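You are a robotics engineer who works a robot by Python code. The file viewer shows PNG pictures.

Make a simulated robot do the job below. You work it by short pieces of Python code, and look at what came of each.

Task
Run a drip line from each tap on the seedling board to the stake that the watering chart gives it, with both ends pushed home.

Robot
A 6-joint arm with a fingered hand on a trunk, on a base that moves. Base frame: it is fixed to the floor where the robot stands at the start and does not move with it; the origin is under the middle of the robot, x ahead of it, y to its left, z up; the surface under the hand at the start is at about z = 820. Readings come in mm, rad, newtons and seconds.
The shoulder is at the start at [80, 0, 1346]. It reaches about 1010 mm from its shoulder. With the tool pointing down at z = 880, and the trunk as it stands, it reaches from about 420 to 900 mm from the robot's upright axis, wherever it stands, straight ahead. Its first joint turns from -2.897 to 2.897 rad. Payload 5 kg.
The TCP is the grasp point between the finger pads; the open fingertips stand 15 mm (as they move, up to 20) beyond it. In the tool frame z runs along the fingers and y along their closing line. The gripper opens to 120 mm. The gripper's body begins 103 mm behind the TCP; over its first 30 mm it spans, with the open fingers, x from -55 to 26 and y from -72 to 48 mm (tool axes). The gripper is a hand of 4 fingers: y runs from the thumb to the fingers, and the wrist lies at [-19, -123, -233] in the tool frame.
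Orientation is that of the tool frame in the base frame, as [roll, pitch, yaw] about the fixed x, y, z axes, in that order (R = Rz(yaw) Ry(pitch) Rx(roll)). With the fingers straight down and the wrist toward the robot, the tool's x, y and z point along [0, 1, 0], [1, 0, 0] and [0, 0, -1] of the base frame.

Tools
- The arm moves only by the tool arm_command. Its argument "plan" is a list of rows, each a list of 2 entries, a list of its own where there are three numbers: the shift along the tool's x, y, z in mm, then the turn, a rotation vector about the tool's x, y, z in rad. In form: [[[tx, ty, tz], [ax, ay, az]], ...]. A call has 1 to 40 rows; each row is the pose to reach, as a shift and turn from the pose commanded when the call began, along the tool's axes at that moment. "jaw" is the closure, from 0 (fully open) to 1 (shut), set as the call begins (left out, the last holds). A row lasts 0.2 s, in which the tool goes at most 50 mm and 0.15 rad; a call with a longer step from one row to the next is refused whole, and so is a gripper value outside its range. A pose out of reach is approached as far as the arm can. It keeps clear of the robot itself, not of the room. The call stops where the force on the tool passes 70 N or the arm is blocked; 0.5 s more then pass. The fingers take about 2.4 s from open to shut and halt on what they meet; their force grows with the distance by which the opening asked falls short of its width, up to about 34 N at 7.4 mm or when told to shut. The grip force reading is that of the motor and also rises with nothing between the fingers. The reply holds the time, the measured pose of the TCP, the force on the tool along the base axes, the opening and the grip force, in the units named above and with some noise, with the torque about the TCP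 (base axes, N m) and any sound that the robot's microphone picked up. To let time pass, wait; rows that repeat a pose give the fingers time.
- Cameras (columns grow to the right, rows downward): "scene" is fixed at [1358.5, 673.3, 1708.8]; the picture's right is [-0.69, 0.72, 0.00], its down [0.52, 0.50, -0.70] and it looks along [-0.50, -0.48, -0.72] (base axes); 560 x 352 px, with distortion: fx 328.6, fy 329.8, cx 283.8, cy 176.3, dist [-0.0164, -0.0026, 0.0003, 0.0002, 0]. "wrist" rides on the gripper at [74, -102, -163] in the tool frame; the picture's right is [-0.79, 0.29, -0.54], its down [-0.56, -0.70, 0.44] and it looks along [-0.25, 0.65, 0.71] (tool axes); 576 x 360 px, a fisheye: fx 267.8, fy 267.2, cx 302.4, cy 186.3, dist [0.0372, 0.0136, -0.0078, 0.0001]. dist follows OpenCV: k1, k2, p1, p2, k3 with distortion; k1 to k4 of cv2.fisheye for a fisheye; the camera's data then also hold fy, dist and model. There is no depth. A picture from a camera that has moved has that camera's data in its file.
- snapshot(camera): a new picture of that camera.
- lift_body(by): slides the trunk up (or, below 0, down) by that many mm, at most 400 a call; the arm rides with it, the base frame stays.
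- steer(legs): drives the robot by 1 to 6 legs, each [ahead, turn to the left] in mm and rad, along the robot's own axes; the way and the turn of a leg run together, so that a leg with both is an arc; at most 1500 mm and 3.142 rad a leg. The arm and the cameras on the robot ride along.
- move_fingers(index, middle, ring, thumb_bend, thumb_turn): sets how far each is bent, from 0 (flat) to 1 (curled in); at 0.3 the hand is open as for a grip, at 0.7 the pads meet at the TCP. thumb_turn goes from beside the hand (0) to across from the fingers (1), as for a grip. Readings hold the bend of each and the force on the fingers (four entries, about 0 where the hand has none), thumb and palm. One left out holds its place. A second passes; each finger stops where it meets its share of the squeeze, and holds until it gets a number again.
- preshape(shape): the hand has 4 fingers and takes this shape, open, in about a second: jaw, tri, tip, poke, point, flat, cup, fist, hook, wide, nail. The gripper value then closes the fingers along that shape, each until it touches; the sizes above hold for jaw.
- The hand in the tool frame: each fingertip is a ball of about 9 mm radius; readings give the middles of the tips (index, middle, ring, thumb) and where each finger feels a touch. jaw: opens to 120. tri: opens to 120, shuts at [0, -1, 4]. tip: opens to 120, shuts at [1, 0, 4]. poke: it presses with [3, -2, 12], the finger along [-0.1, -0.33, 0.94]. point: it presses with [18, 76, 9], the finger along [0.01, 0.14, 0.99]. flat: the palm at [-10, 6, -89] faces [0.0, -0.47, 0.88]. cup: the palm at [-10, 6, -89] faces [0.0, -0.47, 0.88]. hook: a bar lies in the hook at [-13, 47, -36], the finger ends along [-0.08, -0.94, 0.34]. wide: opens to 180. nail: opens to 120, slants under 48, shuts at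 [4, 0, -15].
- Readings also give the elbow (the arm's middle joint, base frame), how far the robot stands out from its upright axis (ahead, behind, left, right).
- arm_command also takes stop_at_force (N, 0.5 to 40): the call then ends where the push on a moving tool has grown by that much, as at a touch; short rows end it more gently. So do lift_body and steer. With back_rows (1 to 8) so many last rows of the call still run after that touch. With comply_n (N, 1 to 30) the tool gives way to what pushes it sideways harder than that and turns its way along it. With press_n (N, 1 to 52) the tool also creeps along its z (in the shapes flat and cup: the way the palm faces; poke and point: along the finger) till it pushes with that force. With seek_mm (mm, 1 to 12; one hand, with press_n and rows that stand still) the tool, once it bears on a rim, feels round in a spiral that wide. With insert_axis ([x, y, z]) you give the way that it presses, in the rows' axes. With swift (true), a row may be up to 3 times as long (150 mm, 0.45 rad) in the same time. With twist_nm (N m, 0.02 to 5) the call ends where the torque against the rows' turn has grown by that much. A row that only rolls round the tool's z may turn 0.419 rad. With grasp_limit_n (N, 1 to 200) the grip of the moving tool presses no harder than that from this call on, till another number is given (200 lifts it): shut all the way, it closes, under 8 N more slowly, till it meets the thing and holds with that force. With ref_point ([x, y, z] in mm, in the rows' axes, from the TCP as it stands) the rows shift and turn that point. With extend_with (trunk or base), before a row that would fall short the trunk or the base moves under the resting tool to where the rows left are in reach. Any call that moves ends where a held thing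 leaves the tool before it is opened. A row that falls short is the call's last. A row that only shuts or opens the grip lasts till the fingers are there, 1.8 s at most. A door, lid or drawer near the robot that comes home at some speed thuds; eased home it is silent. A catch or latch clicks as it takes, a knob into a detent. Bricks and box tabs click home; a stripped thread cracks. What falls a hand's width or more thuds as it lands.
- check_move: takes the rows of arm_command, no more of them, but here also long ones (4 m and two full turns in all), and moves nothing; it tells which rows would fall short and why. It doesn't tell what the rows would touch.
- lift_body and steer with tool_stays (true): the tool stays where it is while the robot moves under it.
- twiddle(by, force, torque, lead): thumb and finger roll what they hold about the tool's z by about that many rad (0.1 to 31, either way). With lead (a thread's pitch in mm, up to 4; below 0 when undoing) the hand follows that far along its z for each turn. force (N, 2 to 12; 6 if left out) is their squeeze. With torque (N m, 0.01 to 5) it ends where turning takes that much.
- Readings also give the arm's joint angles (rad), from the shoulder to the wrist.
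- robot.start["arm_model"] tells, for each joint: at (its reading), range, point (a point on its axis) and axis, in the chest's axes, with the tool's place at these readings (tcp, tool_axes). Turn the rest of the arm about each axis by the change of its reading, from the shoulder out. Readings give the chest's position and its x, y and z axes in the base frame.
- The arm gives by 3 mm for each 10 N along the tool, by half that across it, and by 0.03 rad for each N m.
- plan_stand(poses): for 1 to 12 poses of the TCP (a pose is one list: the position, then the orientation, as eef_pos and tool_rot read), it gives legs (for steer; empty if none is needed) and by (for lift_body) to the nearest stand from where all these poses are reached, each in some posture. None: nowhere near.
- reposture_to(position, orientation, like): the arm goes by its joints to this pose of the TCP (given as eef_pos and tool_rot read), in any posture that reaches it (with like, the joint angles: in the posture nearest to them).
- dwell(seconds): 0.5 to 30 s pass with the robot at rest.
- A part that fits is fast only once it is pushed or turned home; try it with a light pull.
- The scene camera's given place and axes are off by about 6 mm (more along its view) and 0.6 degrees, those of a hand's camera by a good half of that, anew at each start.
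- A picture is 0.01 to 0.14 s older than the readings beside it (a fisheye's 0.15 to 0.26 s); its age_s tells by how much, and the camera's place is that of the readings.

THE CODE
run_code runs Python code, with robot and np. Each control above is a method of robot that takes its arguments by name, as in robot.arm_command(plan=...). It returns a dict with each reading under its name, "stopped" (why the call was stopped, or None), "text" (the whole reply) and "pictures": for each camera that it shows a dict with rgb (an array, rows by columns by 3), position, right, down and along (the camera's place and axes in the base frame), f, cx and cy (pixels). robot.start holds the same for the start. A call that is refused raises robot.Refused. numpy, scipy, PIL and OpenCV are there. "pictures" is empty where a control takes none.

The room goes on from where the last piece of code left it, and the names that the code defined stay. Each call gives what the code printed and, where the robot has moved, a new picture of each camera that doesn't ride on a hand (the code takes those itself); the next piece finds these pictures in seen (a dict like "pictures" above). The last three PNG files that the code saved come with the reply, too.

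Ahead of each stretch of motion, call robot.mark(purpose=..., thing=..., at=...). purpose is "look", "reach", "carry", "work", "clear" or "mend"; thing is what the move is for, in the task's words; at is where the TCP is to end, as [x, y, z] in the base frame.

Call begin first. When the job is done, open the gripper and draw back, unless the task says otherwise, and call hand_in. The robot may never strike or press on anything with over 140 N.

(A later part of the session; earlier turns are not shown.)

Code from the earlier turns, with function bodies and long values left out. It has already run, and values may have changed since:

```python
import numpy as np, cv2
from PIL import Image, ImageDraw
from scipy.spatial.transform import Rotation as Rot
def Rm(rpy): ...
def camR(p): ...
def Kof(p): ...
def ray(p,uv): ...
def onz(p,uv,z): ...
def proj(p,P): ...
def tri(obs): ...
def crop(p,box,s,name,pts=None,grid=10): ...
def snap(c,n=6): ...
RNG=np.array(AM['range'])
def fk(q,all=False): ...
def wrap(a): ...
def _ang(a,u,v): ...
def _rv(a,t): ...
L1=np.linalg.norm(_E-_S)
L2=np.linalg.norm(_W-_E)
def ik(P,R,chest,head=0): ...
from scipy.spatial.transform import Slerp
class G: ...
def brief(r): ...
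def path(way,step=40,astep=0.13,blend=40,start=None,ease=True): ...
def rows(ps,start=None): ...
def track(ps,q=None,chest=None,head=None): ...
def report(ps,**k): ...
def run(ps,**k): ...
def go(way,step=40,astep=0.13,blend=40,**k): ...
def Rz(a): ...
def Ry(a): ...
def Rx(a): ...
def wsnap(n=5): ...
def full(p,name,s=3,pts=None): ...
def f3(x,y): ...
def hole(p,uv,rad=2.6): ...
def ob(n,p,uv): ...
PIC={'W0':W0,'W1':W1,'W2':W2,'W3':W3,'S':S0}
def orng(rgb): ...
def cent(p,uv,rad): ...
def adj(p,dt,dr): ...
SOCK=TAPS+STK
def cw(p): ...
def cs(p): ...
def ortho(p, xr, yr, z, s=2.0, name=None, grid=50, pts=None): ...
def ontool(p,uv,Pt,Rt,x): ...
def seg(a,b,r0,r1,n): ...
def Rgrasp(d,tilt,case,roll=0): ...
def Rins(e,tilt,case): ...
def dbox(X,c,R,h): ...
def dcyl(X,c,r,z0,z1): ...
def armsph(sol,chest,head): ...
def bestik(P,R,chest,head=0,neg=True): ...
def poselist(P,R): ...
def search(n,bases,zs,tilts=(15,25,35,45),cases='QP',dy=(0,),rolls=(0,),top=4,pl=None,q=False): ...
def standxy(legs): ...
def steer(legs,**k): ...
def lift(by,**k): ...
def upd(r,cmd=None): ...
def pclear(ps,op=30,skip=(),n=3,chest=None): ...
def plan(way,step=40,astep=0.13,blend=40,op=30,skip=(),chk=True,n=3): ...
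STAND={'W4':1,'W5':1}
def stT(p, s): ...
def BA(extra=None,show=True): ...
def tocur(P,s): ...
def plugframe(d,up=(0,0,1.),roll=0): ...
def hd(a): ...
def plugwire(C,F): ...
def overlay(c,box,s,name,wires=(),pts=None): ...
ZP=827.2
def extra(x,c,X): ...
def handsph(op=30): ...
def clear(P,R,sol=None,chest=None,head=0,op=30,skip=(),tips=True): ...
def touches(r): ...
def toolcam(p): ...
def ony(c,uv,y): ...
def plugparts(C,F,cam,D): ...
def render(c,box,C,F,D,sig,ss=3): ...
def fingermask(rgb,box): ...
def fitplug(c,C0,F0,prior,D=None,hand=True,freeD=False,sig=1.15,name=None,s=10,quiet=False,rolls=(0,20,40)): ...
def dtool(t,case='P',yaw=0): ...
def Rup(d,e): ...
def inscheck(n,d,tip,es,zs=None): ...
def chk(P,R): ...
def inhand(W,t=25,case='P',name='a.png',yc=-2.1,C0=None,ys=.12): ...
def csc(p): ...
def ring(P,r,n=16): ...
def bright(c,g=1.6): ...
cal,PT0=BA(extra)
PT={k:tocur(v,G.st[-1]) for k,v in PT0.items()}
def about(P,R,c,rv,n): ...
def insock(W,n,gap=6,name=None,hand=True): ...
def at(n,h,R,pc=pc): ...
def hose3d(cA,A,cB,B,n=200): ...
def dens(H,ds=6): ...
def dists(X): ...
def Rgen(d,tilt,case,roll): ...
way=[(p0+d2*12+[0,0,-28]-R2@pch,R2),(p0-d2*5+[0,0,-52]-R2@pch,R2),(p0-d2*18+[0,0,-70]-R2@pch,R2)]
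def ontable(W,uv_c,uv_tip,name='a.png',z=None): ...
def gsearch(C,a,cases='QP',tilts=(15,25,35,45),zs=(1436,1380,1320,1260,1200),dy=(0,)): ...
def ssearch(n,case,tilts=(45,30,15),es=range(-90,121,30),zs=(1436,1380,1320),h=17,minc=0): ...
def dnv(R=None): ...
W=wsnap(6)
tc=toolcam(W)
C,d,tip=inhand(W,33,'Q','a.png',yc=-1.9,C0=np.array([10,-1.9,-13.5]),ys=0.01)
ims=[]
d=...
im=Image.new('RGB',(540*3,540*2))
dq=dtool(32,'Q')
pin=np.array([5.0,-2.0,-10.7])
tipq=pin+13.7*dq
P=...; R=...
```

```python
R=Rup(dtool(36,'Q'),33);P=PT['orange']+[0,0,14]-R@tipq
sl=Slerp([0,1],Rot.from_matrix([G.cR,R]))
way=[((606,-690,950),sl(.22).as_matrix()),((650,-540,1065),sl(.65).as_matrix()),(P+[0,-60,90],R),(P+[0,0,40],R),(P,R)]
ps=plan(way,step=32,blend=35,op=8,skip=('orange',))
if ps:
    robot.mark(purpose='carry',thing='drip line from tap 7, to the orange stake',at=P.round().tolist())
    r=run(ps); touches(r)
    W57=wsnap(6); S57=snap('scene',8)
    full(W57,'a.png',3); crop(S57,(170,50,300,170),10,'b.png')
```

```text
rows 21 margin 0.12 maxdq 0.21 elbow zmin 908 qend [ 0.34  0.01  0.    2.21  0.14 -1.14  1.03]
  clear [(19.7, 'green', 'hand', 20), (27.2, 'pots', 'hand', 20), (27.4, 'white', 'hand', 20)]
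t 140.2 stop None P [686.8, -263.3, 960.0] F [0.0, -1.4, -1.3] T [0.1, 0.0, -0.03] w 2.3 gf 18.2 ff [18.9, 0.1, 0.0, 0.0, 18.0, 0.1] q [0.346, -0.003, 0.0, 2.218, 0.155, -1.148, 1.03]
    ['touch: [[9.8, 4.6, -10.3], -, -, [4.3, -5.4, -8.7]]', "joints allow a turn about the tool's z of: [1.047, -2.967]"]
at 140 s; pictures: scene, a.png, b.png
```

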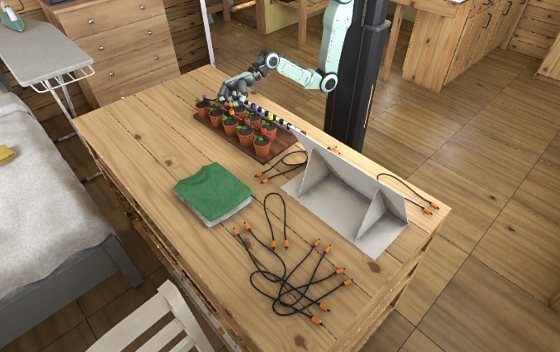

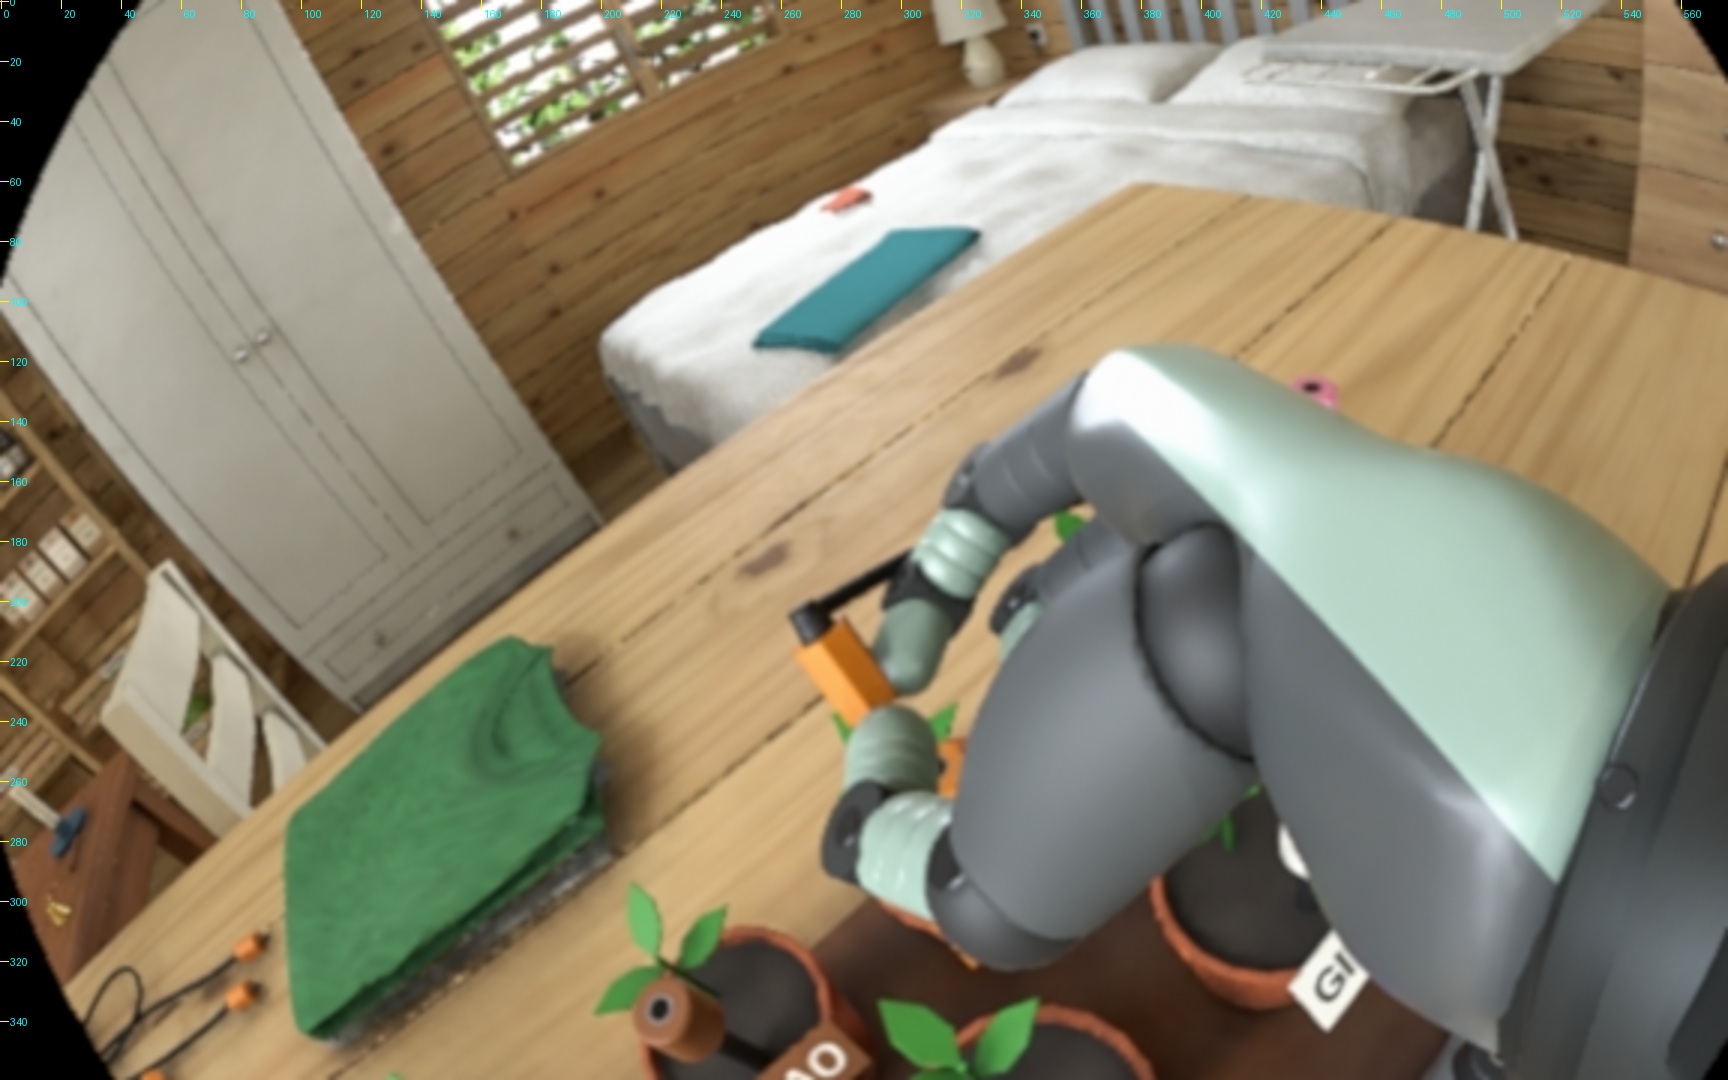

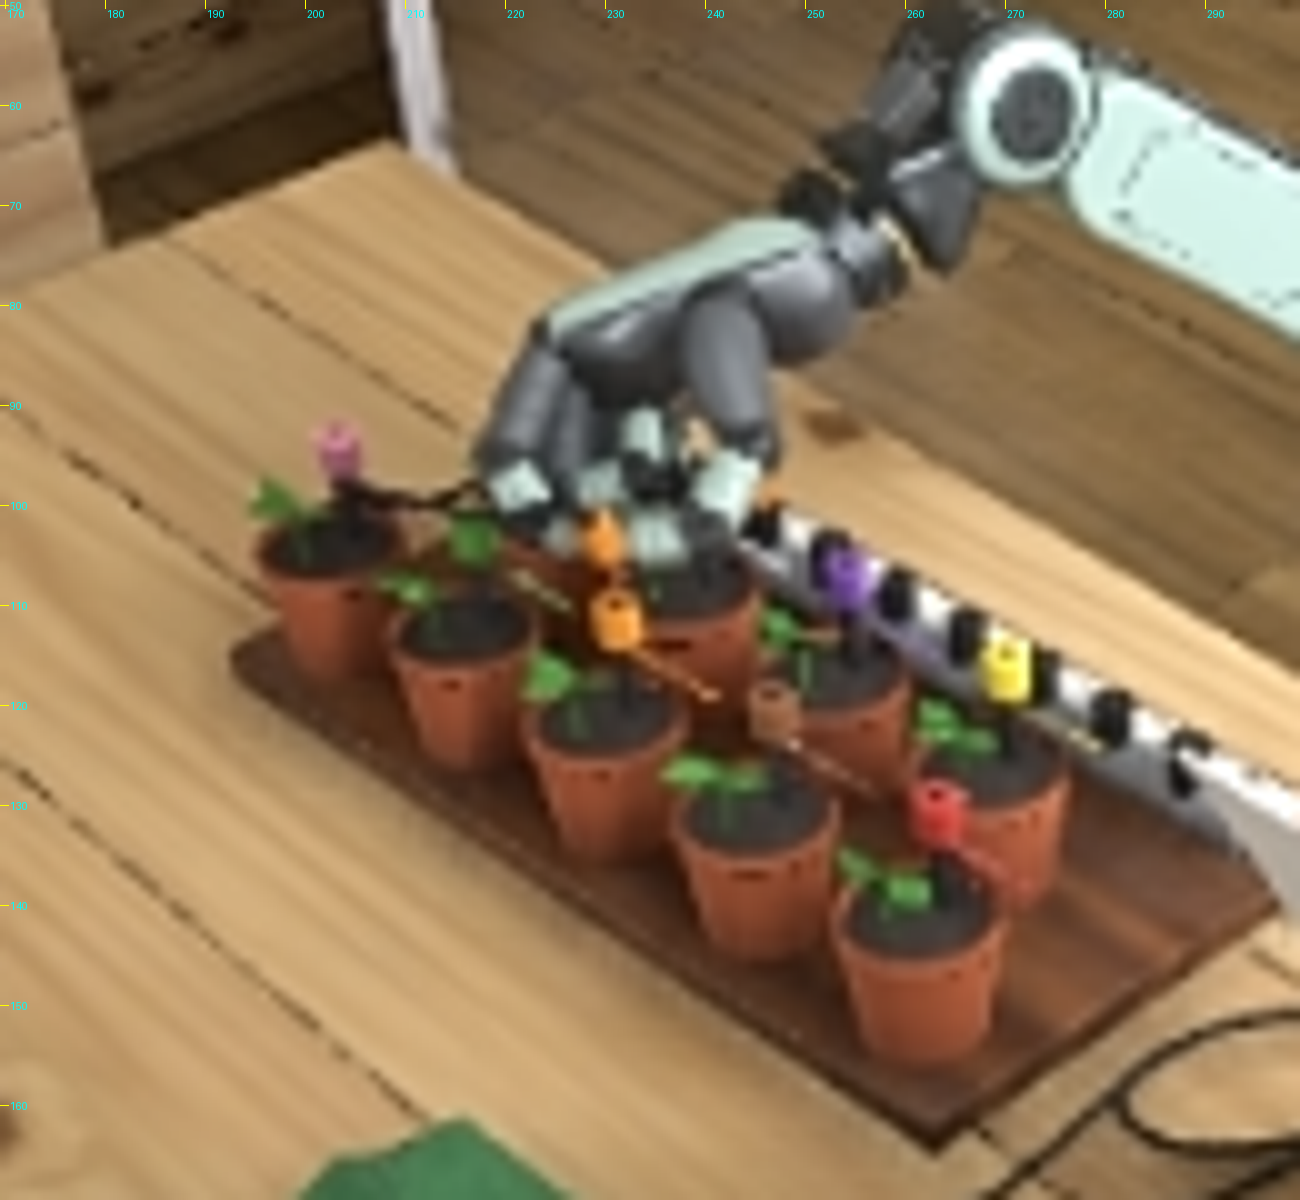

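```python
crop(W57,(250,180,340,280),10,'a.png')
crop(S57,(192,80,256,125),22,'b.png')
print(G.r['text'])
C,d,tip=inhand(W57,15,'Q','c.png',yc=-1,C0=np.array([16,-1,-11]),ys=0.15)
```

```text
time_s: 140.2
eef_pos: [686.8, -263.3, 960.0]
tool_rot: [-3.124, -0.948, 0.562]
ft_force: [0.0, -1.4, -1.3]
torque: [0.1, 0.0, -0.03]
grip_width: 2.3
gripper_force: 18.2
shape: nail
bend: [0.75, 1.0, 1.0, 0.5, 1.0]
finger forces: [18.9, 0.1, 0.0, 0.0, 18.0, 0.1]
fingertips: [[8.0, 10.1, -13.8], [-11.1, -1.5, -70.1], [-32.8, -5.8, -77.5], [3.5, -13.2, -15.7]]
touch: [[9.8, 4.6, -10.3], -, -, [4.3, -5.4, -8.7]]
joint angles: [0.346, -0.003, 0.0, 2.218, 0.155, -1.148, 1.03]
elbow: [171.4, -172.4, 908.2]
joints allow a turn about the tool's z of: [1.047, -2.967]
trunk travel left (down, up): [-595.0, 245.0]
robot x, y, heading: [59.0, -163.9, 0.01]
stands out: [650.0, 296.0, 338.0, 338.0]
chest position: [55.2, -164.5, 1315.3]
chest axes: [[0.9999, 0.0165, -0.0001], [-0.0165, 0.9999, 0.0004], [0.0001, -0.0004, 1.0]]
cost 0.222 C [11.59 -0.94 -5.52] tilt -1.3 yaw -21.0 tip [-7.54 -8.29 -5.94] roll 11
at 140 s; pictures: a.png, b.png, c.png
```

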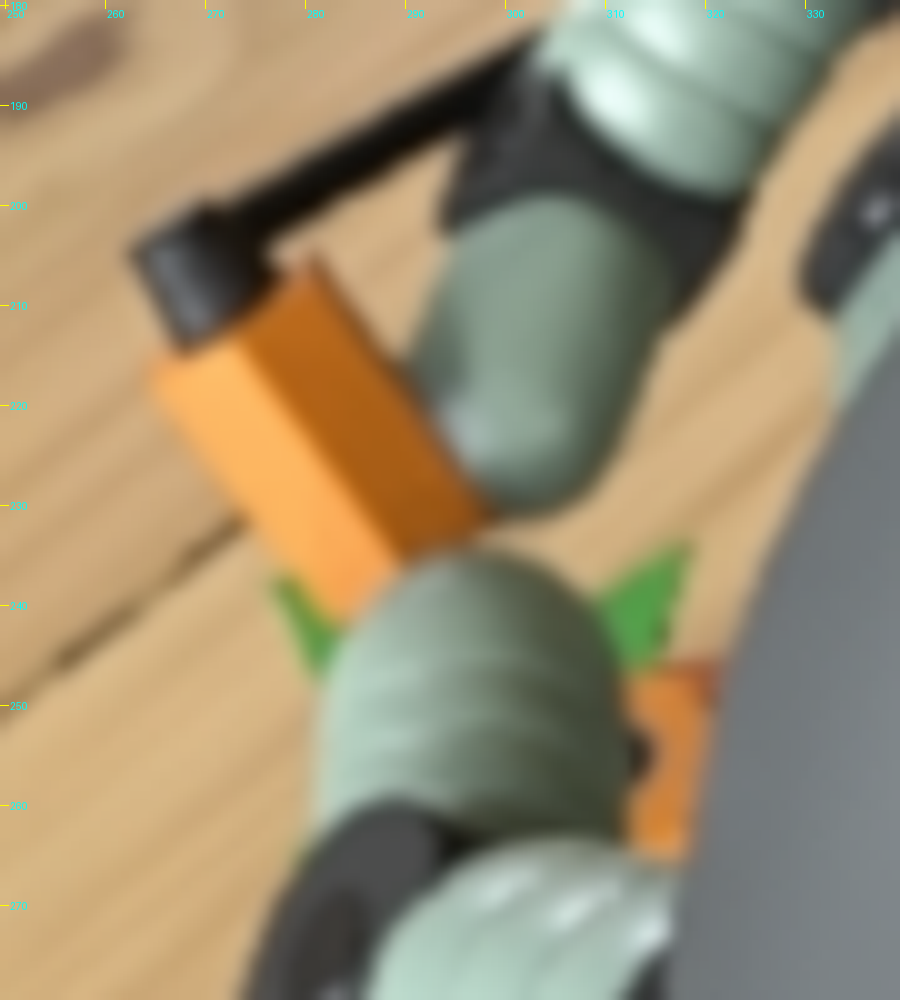

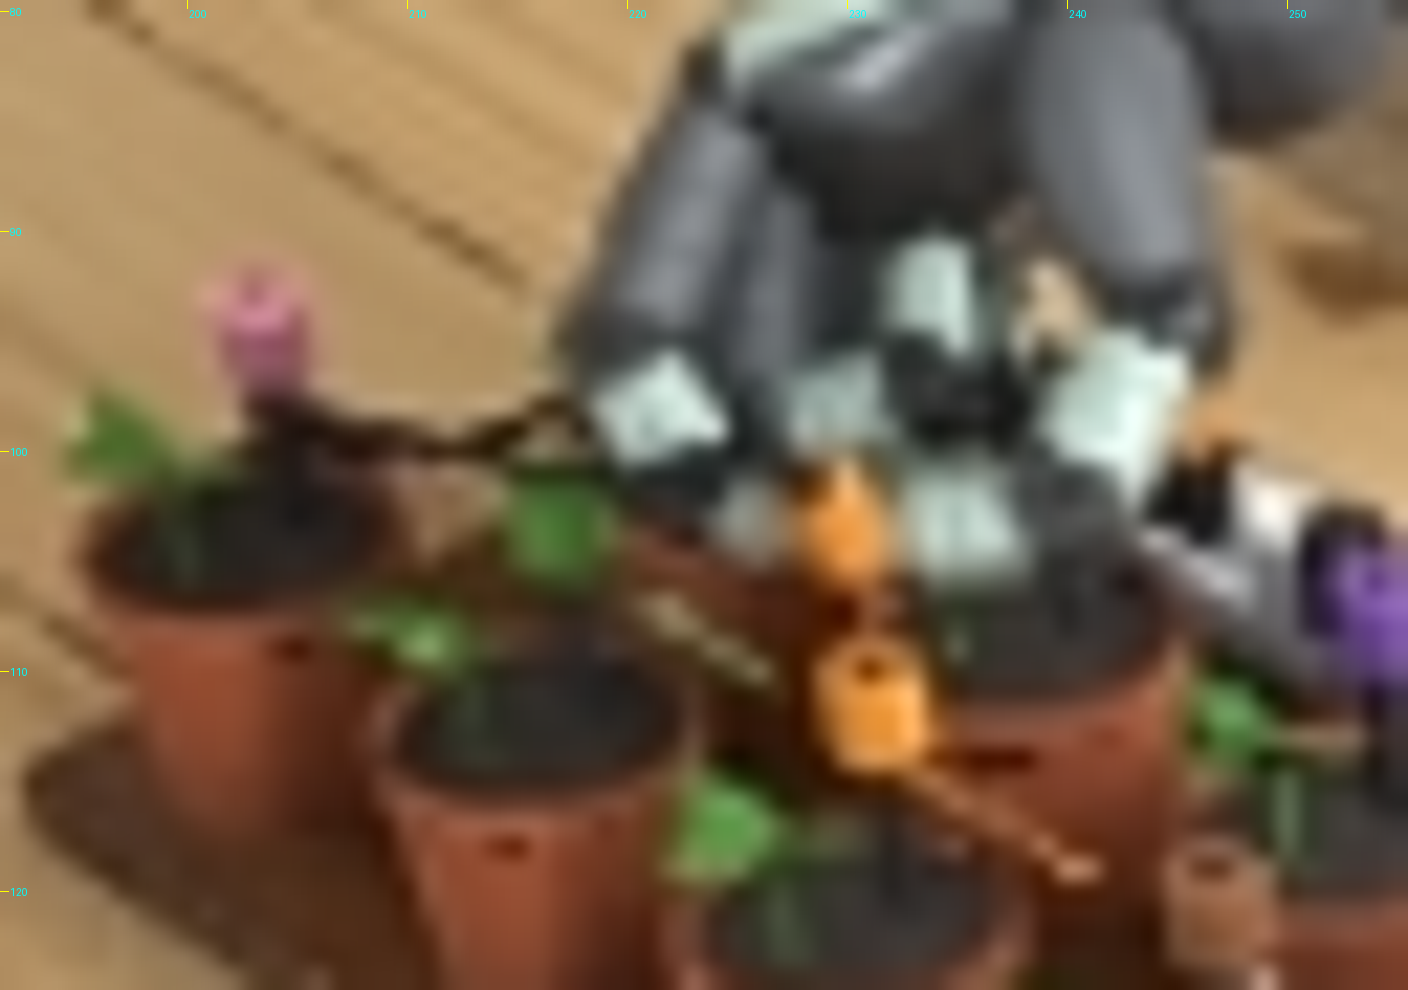

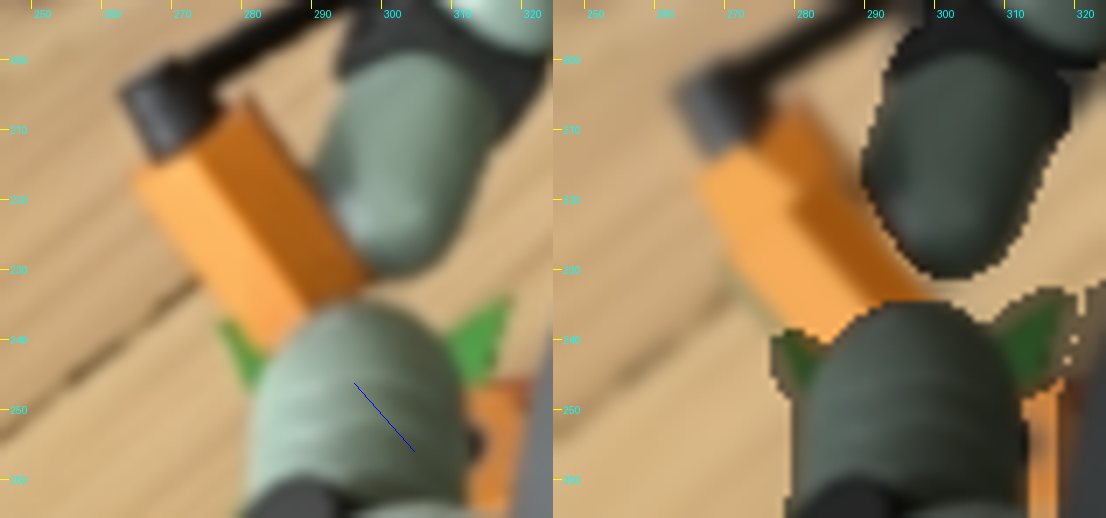

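```python
tc=toolcam(W57); mid=np.array([7.05,-0.4,-9.5])
def pri(C,F):
    d=F[:,0]; v=mid-C; v=v-d*(v@d); return v/0.7
d0=np.array([-.9,-.42,-.1]);d0/=np.linalg.norm(d0)
C,F,cost=fitplug(tc,mid-d0*8,plugframe(d0,up=(0,0,-1.)),pri,hand=True,name='a.png')
d=F[:,0];print('pinch along',(mid-C)@d,'world d',G.R@d, 'tilt',np.degrees(np.arcsin(d[2])),'yaw',np.degrees(np.arcsin(d[1])))
CH_,dH_=C,d
c=cw(W57)
for n in ('brown','pink','orange'): print(n,proj(c,PT[n]))
print(hole(W57,(220,336),4), hole(W57,(437,129),2.6))
```

```text
fit cost 0.146 [np.float64(0.152), np.float64(0.149), np.float64(0.155)] C [19.05  2.9  -8.81] d [-0.92 -0.36  0.13] 
pinch along 12.18696198217587 world d [-0.57  0.07 -0.82] tilt 7.32968307601737 yaw -21.296198047114892
brown [216.98 337.2 ]
pink [436.79 129.28]
orange [309.13 257.03]
[219.44 335.93] [436.69 128.76]
at 140 s; pictures: a.png
```

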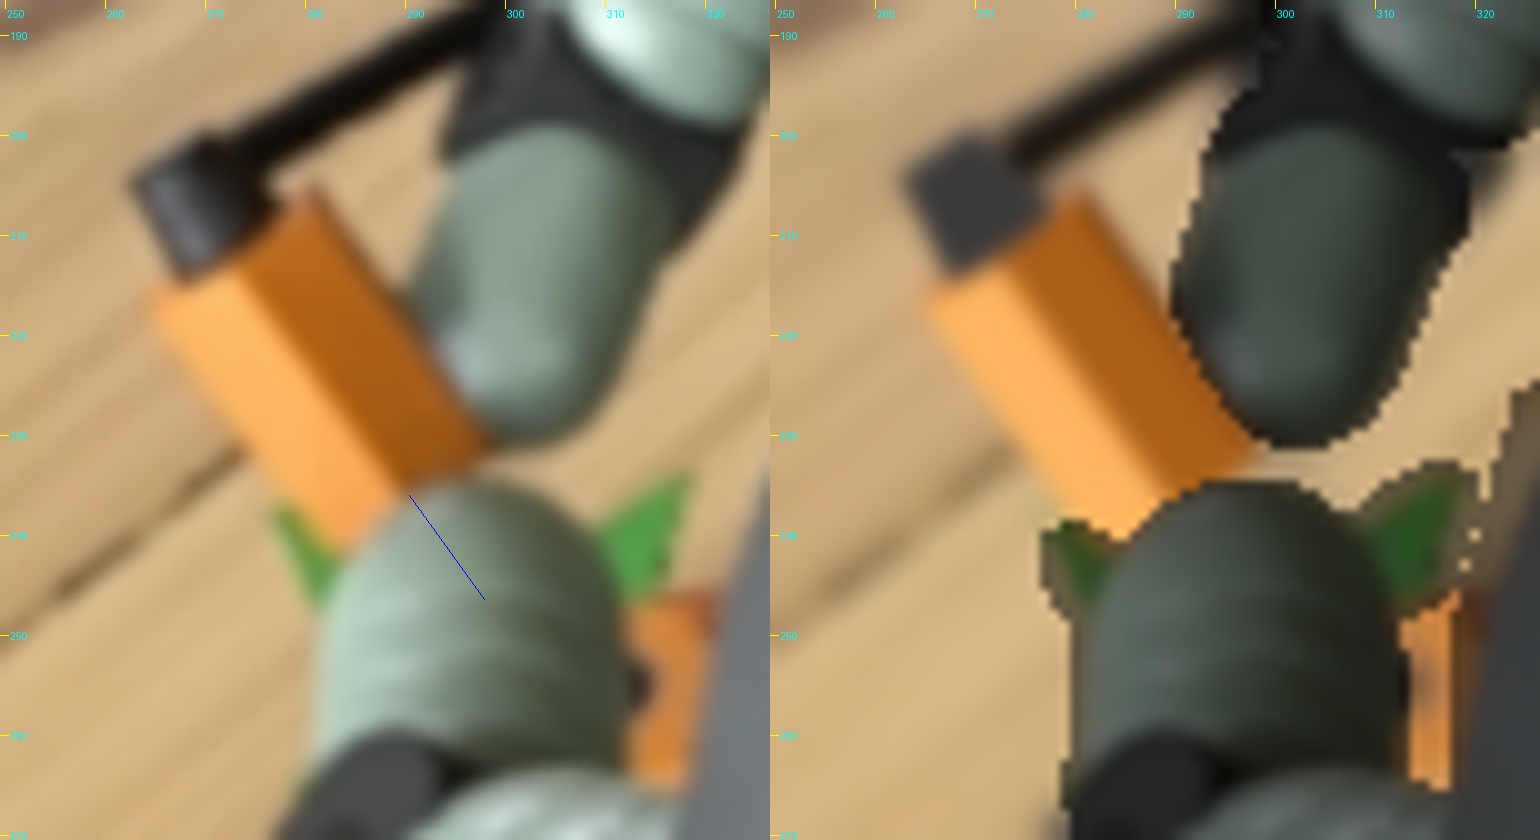

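```python
Rl=Rgrasp(213,8,'Q'); print(Rl@dH_)
Pl=np.array([615,-665,ZP])-Rl@CH_; print(Pl)
sl=Slerp([0,1],Rot.from_matrix([G.cR,Rl]))
way=[((698,-305,1015),sl(.1).as_matrix()),((712,-470,1020),sl(.5).as_matrix()),((660,-620,930),sl(.95).as_matrix()),(Pl+[0,0,35],Rl),(Pl+[0,0,12],Rl)]
ps=plan(way,step=30,blend=30,op=8)
if ps:
    robot.mark(purpose='mend',thing='drip line from tap 7: lay the twisted plug down to grip anew',at=Pl.round().tolist())
    r=run(ps); touches(r)
    W58=wsnap(6); S58=snap('scene',8)
    full(W58,'a.png',2); crop(S58,(170,50,300,170),8,'b.png')
```

```text
[-0.98 -0.2   0.  ]
[ 596.57 -673.51  821.13]
rows 20 margin 0.31 maxdq 0.13 elbow zmin 910 qend [ 0.79  0.53  0.    1.41 -0.25 -1.32  0.16]
  clear [(21.8, 'green', 'hand', 0), (30.6, 'orange', 'hand', 0), (34.4, 'table', 'hand', 19)]
t 141.8 stop stopped in row 7: the held thing left the tool; the commanded pose is now the measured one P [701.7, -361.5, 1015.2] F [-0.2, 0.4, 0.0] T [0.02, 0.0, 0.0] w 0.1 gf 12.5 ff [0.0, 0.1, 0.1, 0.0, 0.1, 0.1] q [0.489, 0.326, 0.0, 2.145, 0.143, -1.583, 0.834]
    ["joints allow a turn about the tool's z of: [0.524, -2.443]", 'stopped in row 7: the held thing left the tool; the commanded pose is now the measured one']
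at 142 s; pictures: scene, a.png, b.png
```

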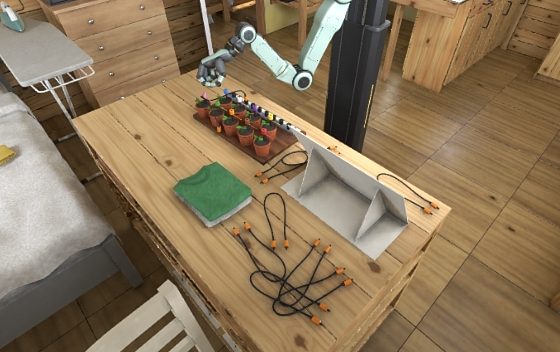

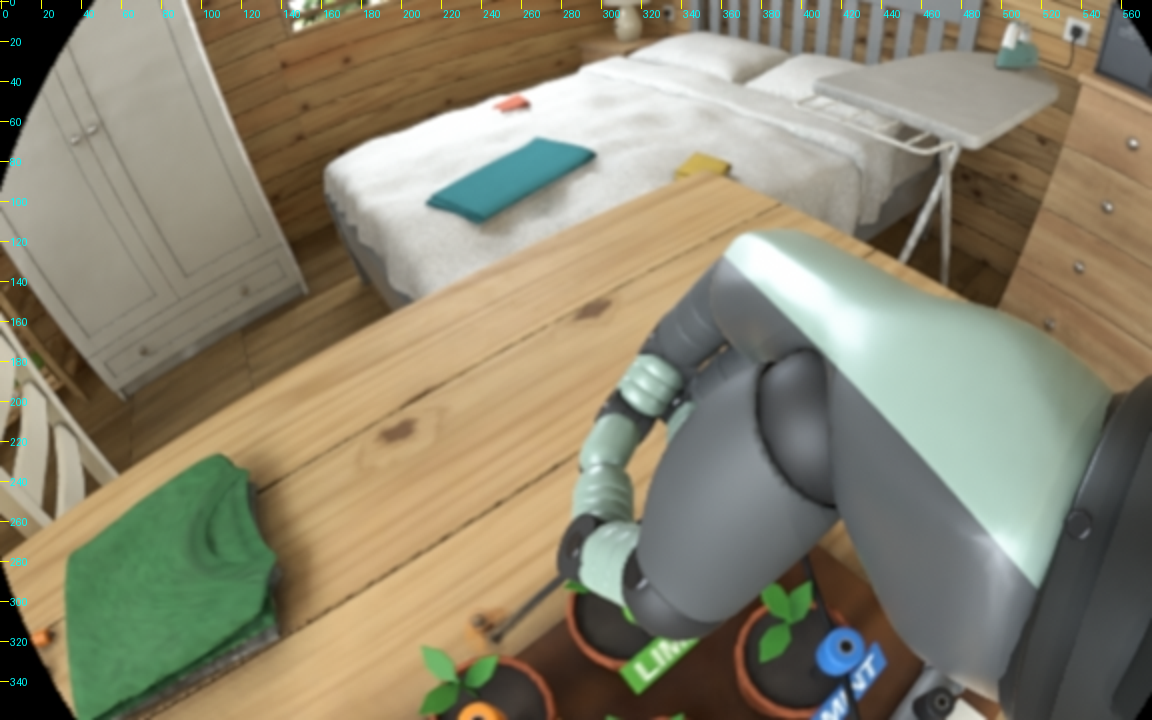

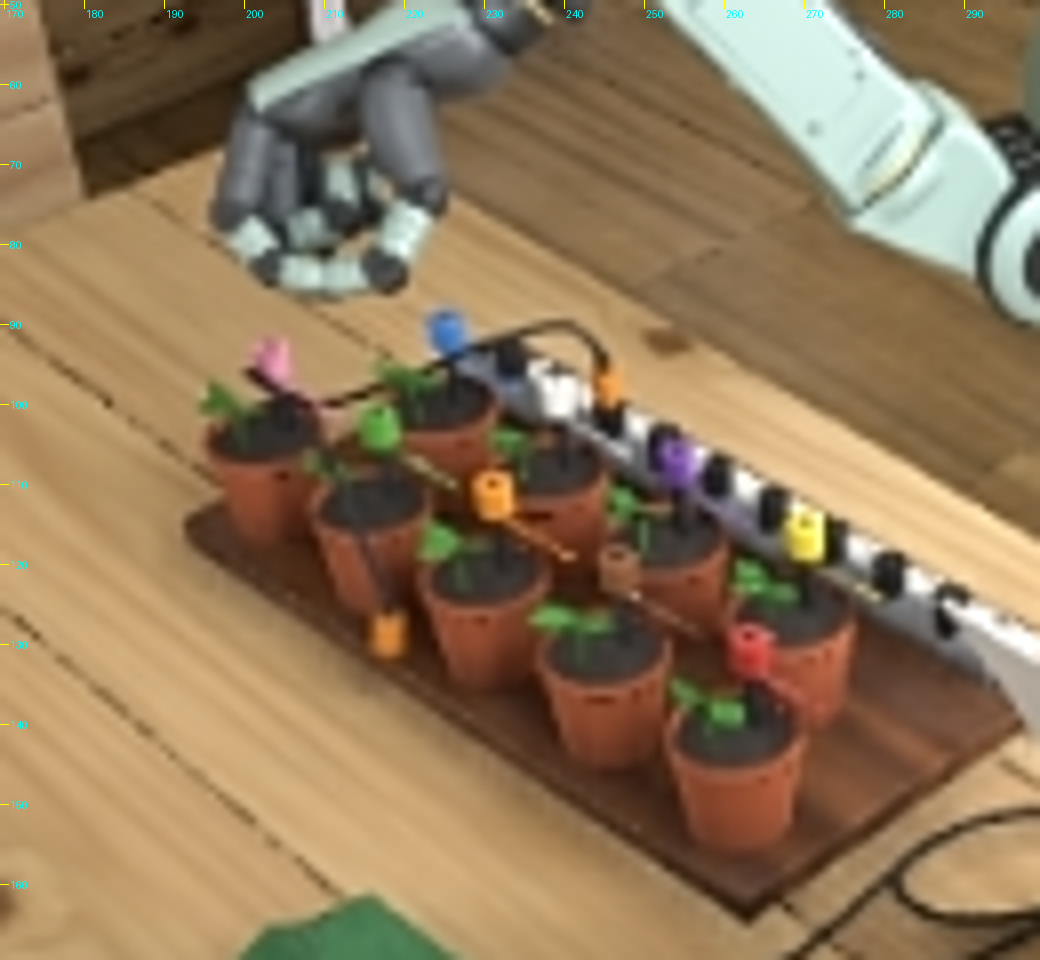

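```python
r=upd(robot.dwell(seconds=1.5)); brief(r)
W59=wsnap(8); S59=snap('scene',10)
crop(W59,(200,240,480,360),6,'a.png'); crop(S59,(185,75,265,145),18,'b.png')
```

```text
t 145.7 stop None P [703.0, -360.0, 1015.1] F [0.4, 0.1, 0.8] T [0.0, -0.01, -0.02] w 0.1 gf 17.7 ff [0.0, 0.1, 0.1, 0.0, 0.0, 0.0] q [0.489, 0.326, 0.0, 2.145, 0.143, -1.583, 0.834]
    ['mean force: [0.1, -0.05, 0.18]']
at 146 s; pictures: scene, a.png, b.png
```

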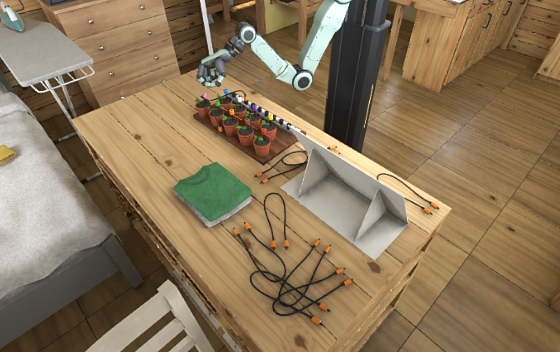

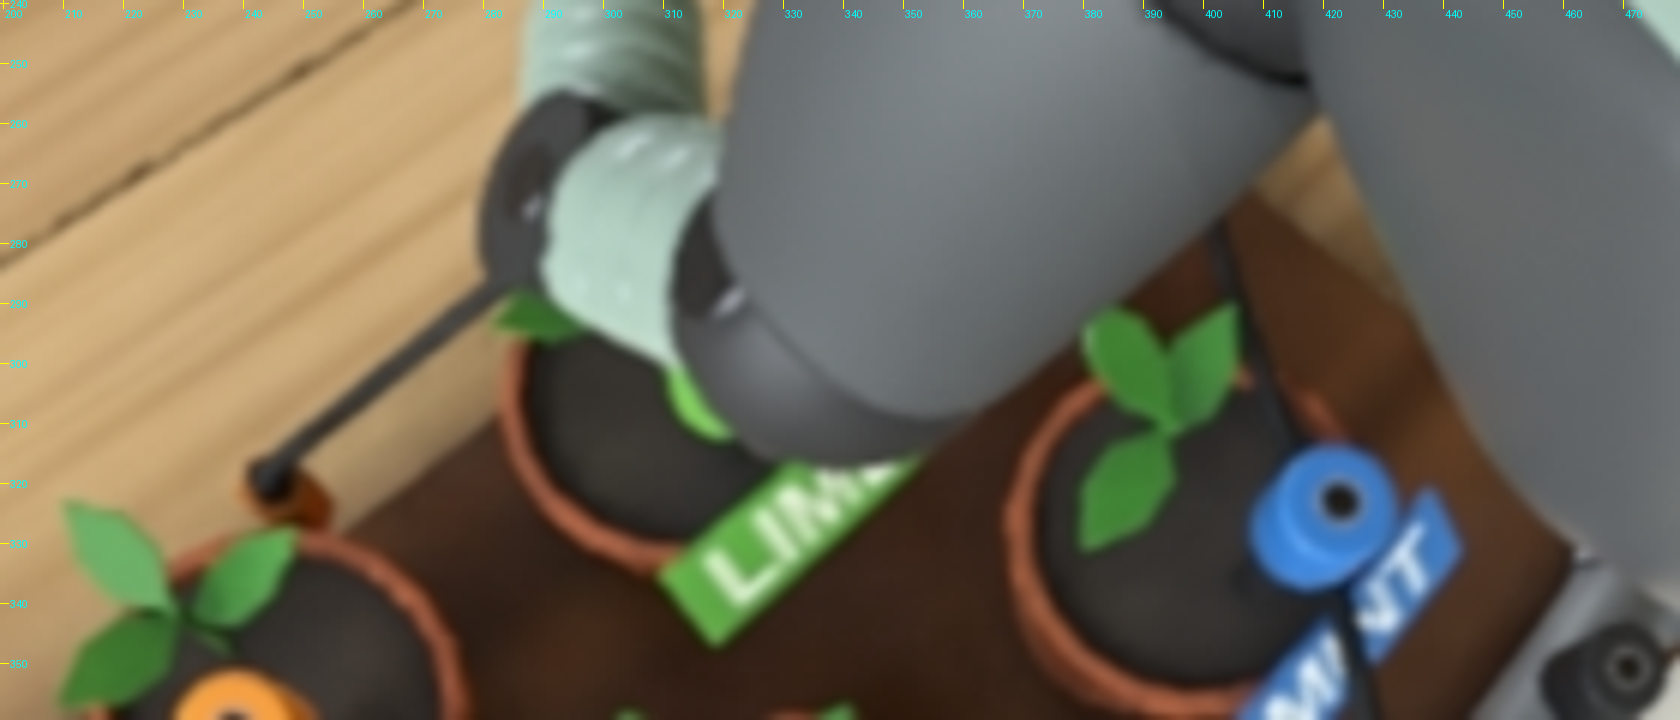

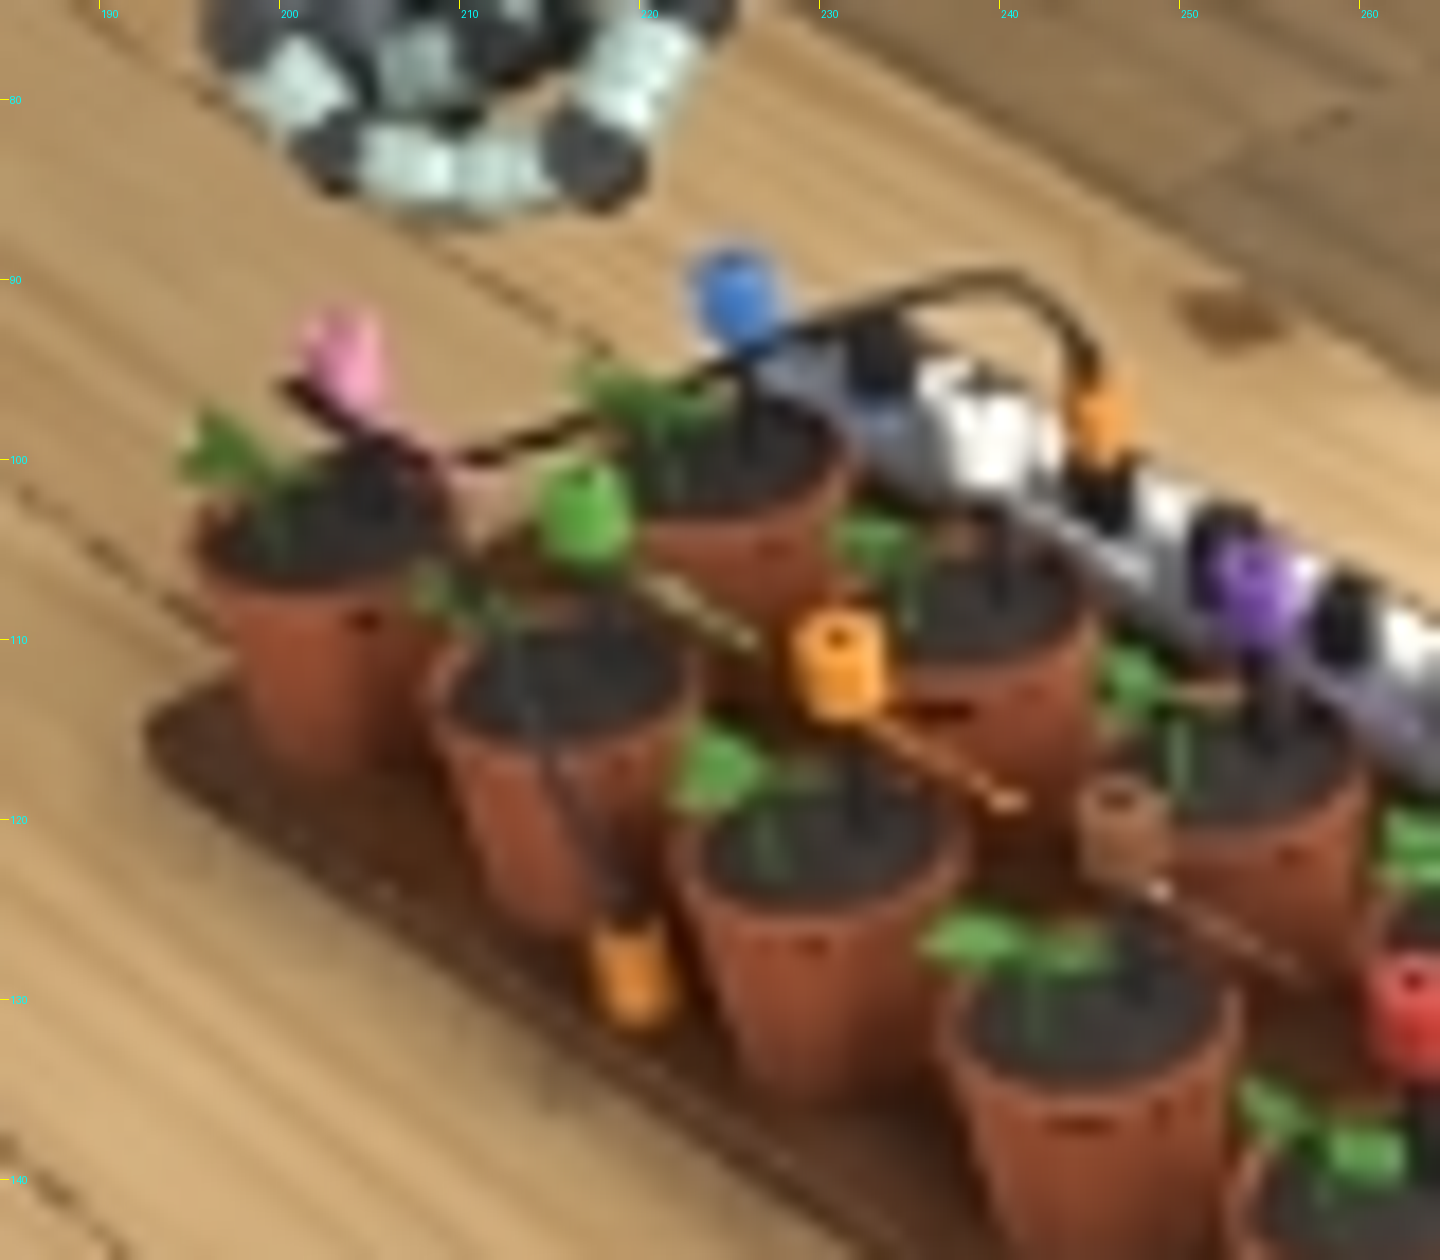

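```python
c=cw(W59); s=csc(S59)
for n,uv in (('blue',(423,323)),('t9',(471,351))): print(n,proj(c,PT[n]),hole(W59,uv,3))
for n,uv in (('orange',(231,110)),('green',(217,101)),('red',(263,129))): print(n,proj(s,PT[n]),hole(S59,uv,1.5))
X,res=tri([(c,(244.3-1.5,318.8+1)),(s,(219.1,124.3))]);print('boot top',X,res)
X2,res=tri([(c,(248.0-1.5,323.5+1)),(s,(219.6,128.7))]);print('centre',X2,res)
print(L1,L2,RNG)
Hd=hose3d(c,[(244.3,318.8),(283,287)],s,[(219.1,124.3),(216.5,119),(214,114),(211.5,108),(207,102)]); print(Hd[::20] if Hd is not None else None)
```

```text
blue [421.66 326.17] [422.95 323.07]
t9 [470.27 353.29] [470.96 350.81]
orange [231.11 109.64] [231.57 107.43]
green [216.72 100.9 ] [220.21 100.12]
red [263.16 129.05] [263.83 125.26]
boot top [ 735.65 -290.69  885.93] [array([-0.04,  0.52]), array([-0.15, -0.02])]
centre [ 737.13 -289.77  864.23] [array([-0.01,  0.16]), array([-0.05, -0.01])]
408.93642537685486 342.06749334013017 [[-2.86  2.86]
 [-1.15  2.16]
 [ 0.    0.  ]
 [ 0.03  2.57]
 [-2.86  2.86]
 [-2.01  2.01]
 [-3.    3.  ]]
[244.3 318.8] [(np.float64(0.2), [735.0, -293.0, 889.0])]
[283. 287.] [(np.float64(2.8), [720.0, -347.0, 928.0])]
None
at 146 s; pictures: none, as the robot has not moved
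```

```python
import linecache
def sheet(keys,name='a.png',maxd=420):
    cand=[];ims=[]
    for k in keys:
        p=globals().get(k)
        if not isinstance(p,dict) or 'rgb' not in p: continue
        c=cw(p)
        for n in SOCK:
            v=PT[n]-c['position'];D=np.linalg.norm(v)
            if D>maxd or -v[2]/D<.35: continue
            u=proj(c,PT[n])
            if not(12<u[0]<564 and 7<u[1]<354): continue
            rad=min(4,max(2.2,268*3.2/D));h=hole(p,u,rad+1.5);h=hole(p,h,rad)
            g=p['rgb'].max(2);x,y=int(round(h[0])),int(round(h[1]))
            if not np.isfinite(h).all() or np.linalg.norm(h-u)>6 or y>357: continue
            rr=int(rad+1);loc=g[max(0,y-rr):y+rr+1,x-rr:x+rr+1]
            if np.percentile(loc,75)-g[y,x]<22: continue
            im=crop(p,(x-12,y-12,x+13,y+13),6,None,pts=[h],grid=0);ImageDraw.Draw(im).text((2,2),'%d %s %s'%(len(cand),k,n),fill=(255,255,0))
            cand.append((k,n,h,h-u));ims.append(im)
    nc=11;im=Image.new('RGB',(150*nc,150*max(1,-(-len(ims)//nc))))
    for i,a in enumerate(ims): im.paste(a,(150*(i%nc),150*(i//nc)))
    im.save(name);return cand
cand=sheet(['W%d'%i for i in range(20,60) if i!=58])
print(len(cand))
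```

```text
31
at 146 s; pictures: a.png
```

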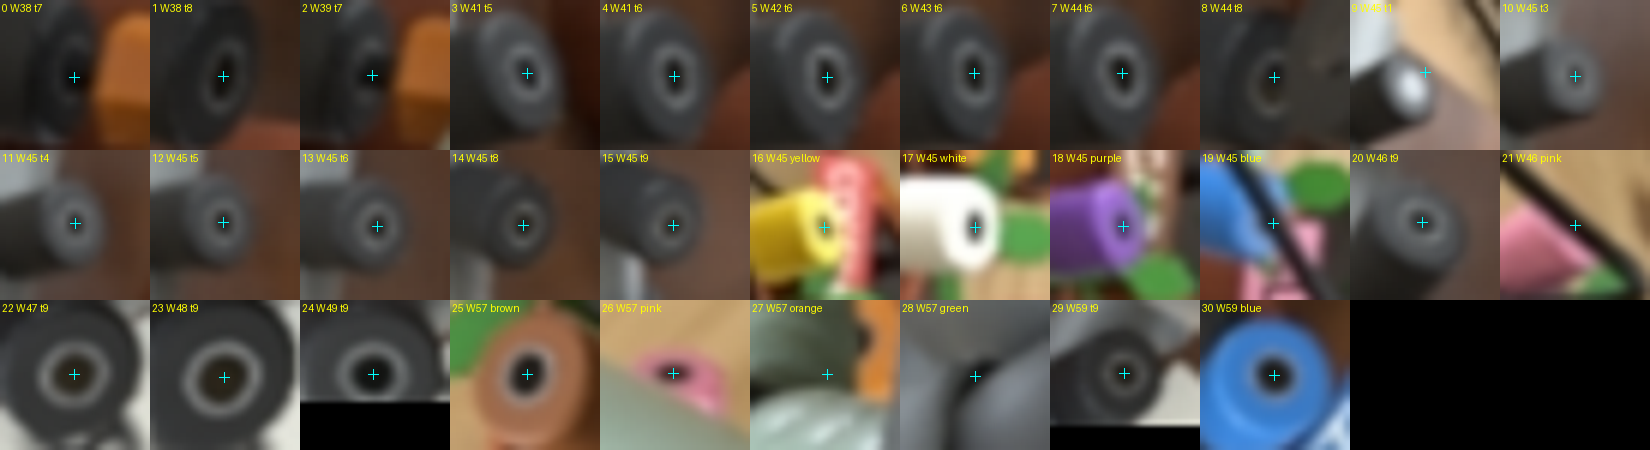

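```python
good=[1,3,4,6,10,11,12,13,14,15,16,17,18,20,22,23,24,25,26,29,30]
for i in good:
    k,n,h,dv=cand[i]; print(k,n,dv.round(1),end='; '); PIC[k]=globals()[k]; STAND[k]=1; ob(n,k,h)
cal_old=cal.copy(); PT_old=dict(PT)
x,X_=BA(extra,show=False)
print({n:(tocur(X_[n],G.st[-1])-PT[n]).round(1).tolist() for n in SOCK})
wn=[k for k in PIC if k!='S']
for i,k in enumerate(wn): print(k,x[15+6*i:21+6*i].round(1))
```

```text
W38 t8 [ 1.  -1.3]; W41 t5 [1.2 0.8]; W41 t6 [0.9 0.9]; W43 t6 [-2.2 -2.3]; W45 t3 [-0.5  0.9]; W45 t4 [-0.4  0.9]; W45 t5 [-0.2  1.1]; W45 t6 [-0.1  1.1]; W45 t8 [-0.1  1.8]; W45 t9 [0.1 2. ]; W45 yellow [-0.5  0.9]; W45 white [-0.2  1. ]; W45 purple [-0.4  1. ]; W46 t9 [ 0.6 -0.1]; W47 t9 [ 3.9 -0.4]; W48 t9 [ 4.7 -0.2]; W49 t9 [5.1 1.9]; W57 brown [ 2.5 -1.3]; W57 pink [-0.1 -0.5]; W59 t9 [ 0.7 -2.5]; W59 blue [ 1.3 -3.1]; scene [-3.99 -2.78 -7.21  6.99  9.12 14.12] wrist [ 4.28 -0.35  3.9   1.75 -0.56  7.15] [0.41 0.39 0.52 1.37 1.16 0.91] z [881.02 943.92 827.36] [0.44 0.39 0.3 ] stands [-0.84 -1.49 -1.66] [0.46 0.46 1.27]
{'t1': [-2.1, -1.5, 1.2], 't2': [-2.0, -1.4, 1.2], 't3': [-2.0, -1.3, 1.2], 't4': [-1.9, -1.2, 1.2], 't5': [-1.9, -1.2, 1.2], 't6': [-1.9, -1.1, 1.2], 't7': [-1.8, -1.1, 1.2], 't8': [-1.8, -1.1, 1.2], 't9': [-1.8, -1.1, 1.2], 'yellow': [-2.1, -1.3, 0.7], 'red': [-1.9, -1.2, 0.7], 'white': [-1.8, -0.9, 0.7], 'brown': [-2.0, -1.1, 0.7], 'purple': [-1.9, -1.2, 0.7], 'pink': [-1.5, -0.7, 0.7], 'orange': [-1.7, -0.9, 0.7], 'blue': [-1.6, -1.1, 0.7], 'green': [-1.6, -0.9, 0.7]}
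W0 [-0.   0.   0.  -0.   0.1 -0.3]
W1 [-0.7 -0.3  0.2  0.5 -2.3  0.1]
W2 [ 0.4  0.2  0.2  0.1  0.9 -0. ]
W3 [ 0.2  0.1 -0.5 -0.4 -0.9 -0. ]
W4 [ 0.3  0.6  0.6 -0.6  1.1 -0.9]
W5 [-0.1  1.1 -0.2 -2.3 -0.2 -0.8]
W21 [ 1.   0.9 -0.1 -0.9  0.5 -0.2]
W13 [ 0.3 -0.3  0.   0.4  0.5 -0.1]
W19 [-0.2 -0.6 -0.1  0.8 -0.6  0.9]
W38 [-0.   0.1 -0.  -0.1 -0.   0. ]
W41 [-0.5 -0.5 -0.1  0.6 -0.7 -0.1]
W43 [ 1.5  1.6  0.1 -0.9  0.9 -0.1]
W45 [-0.1 -0.7  0.4  1.2  0.2  1. ]
W46 [-0.4  0.2 -0.1 -0.2 -0.6 -0.3]
W47 [-0.1  0.  -0.  -0.  -0.1  0.1]
W48 [-0.2 -0.2  0.1  0.2 -0.2  0.1]
W49 [-0.7 -1.1  0.2  0.8 -0.4  0.6]
W57 [ 0.1 -0.  -0.3  0.   0.4  0.3]
W59 [ 0.1  0.6 -0.5 -1.1  0.5  0. ]
at 146 s; pictures: none, as the robot has not moved
```

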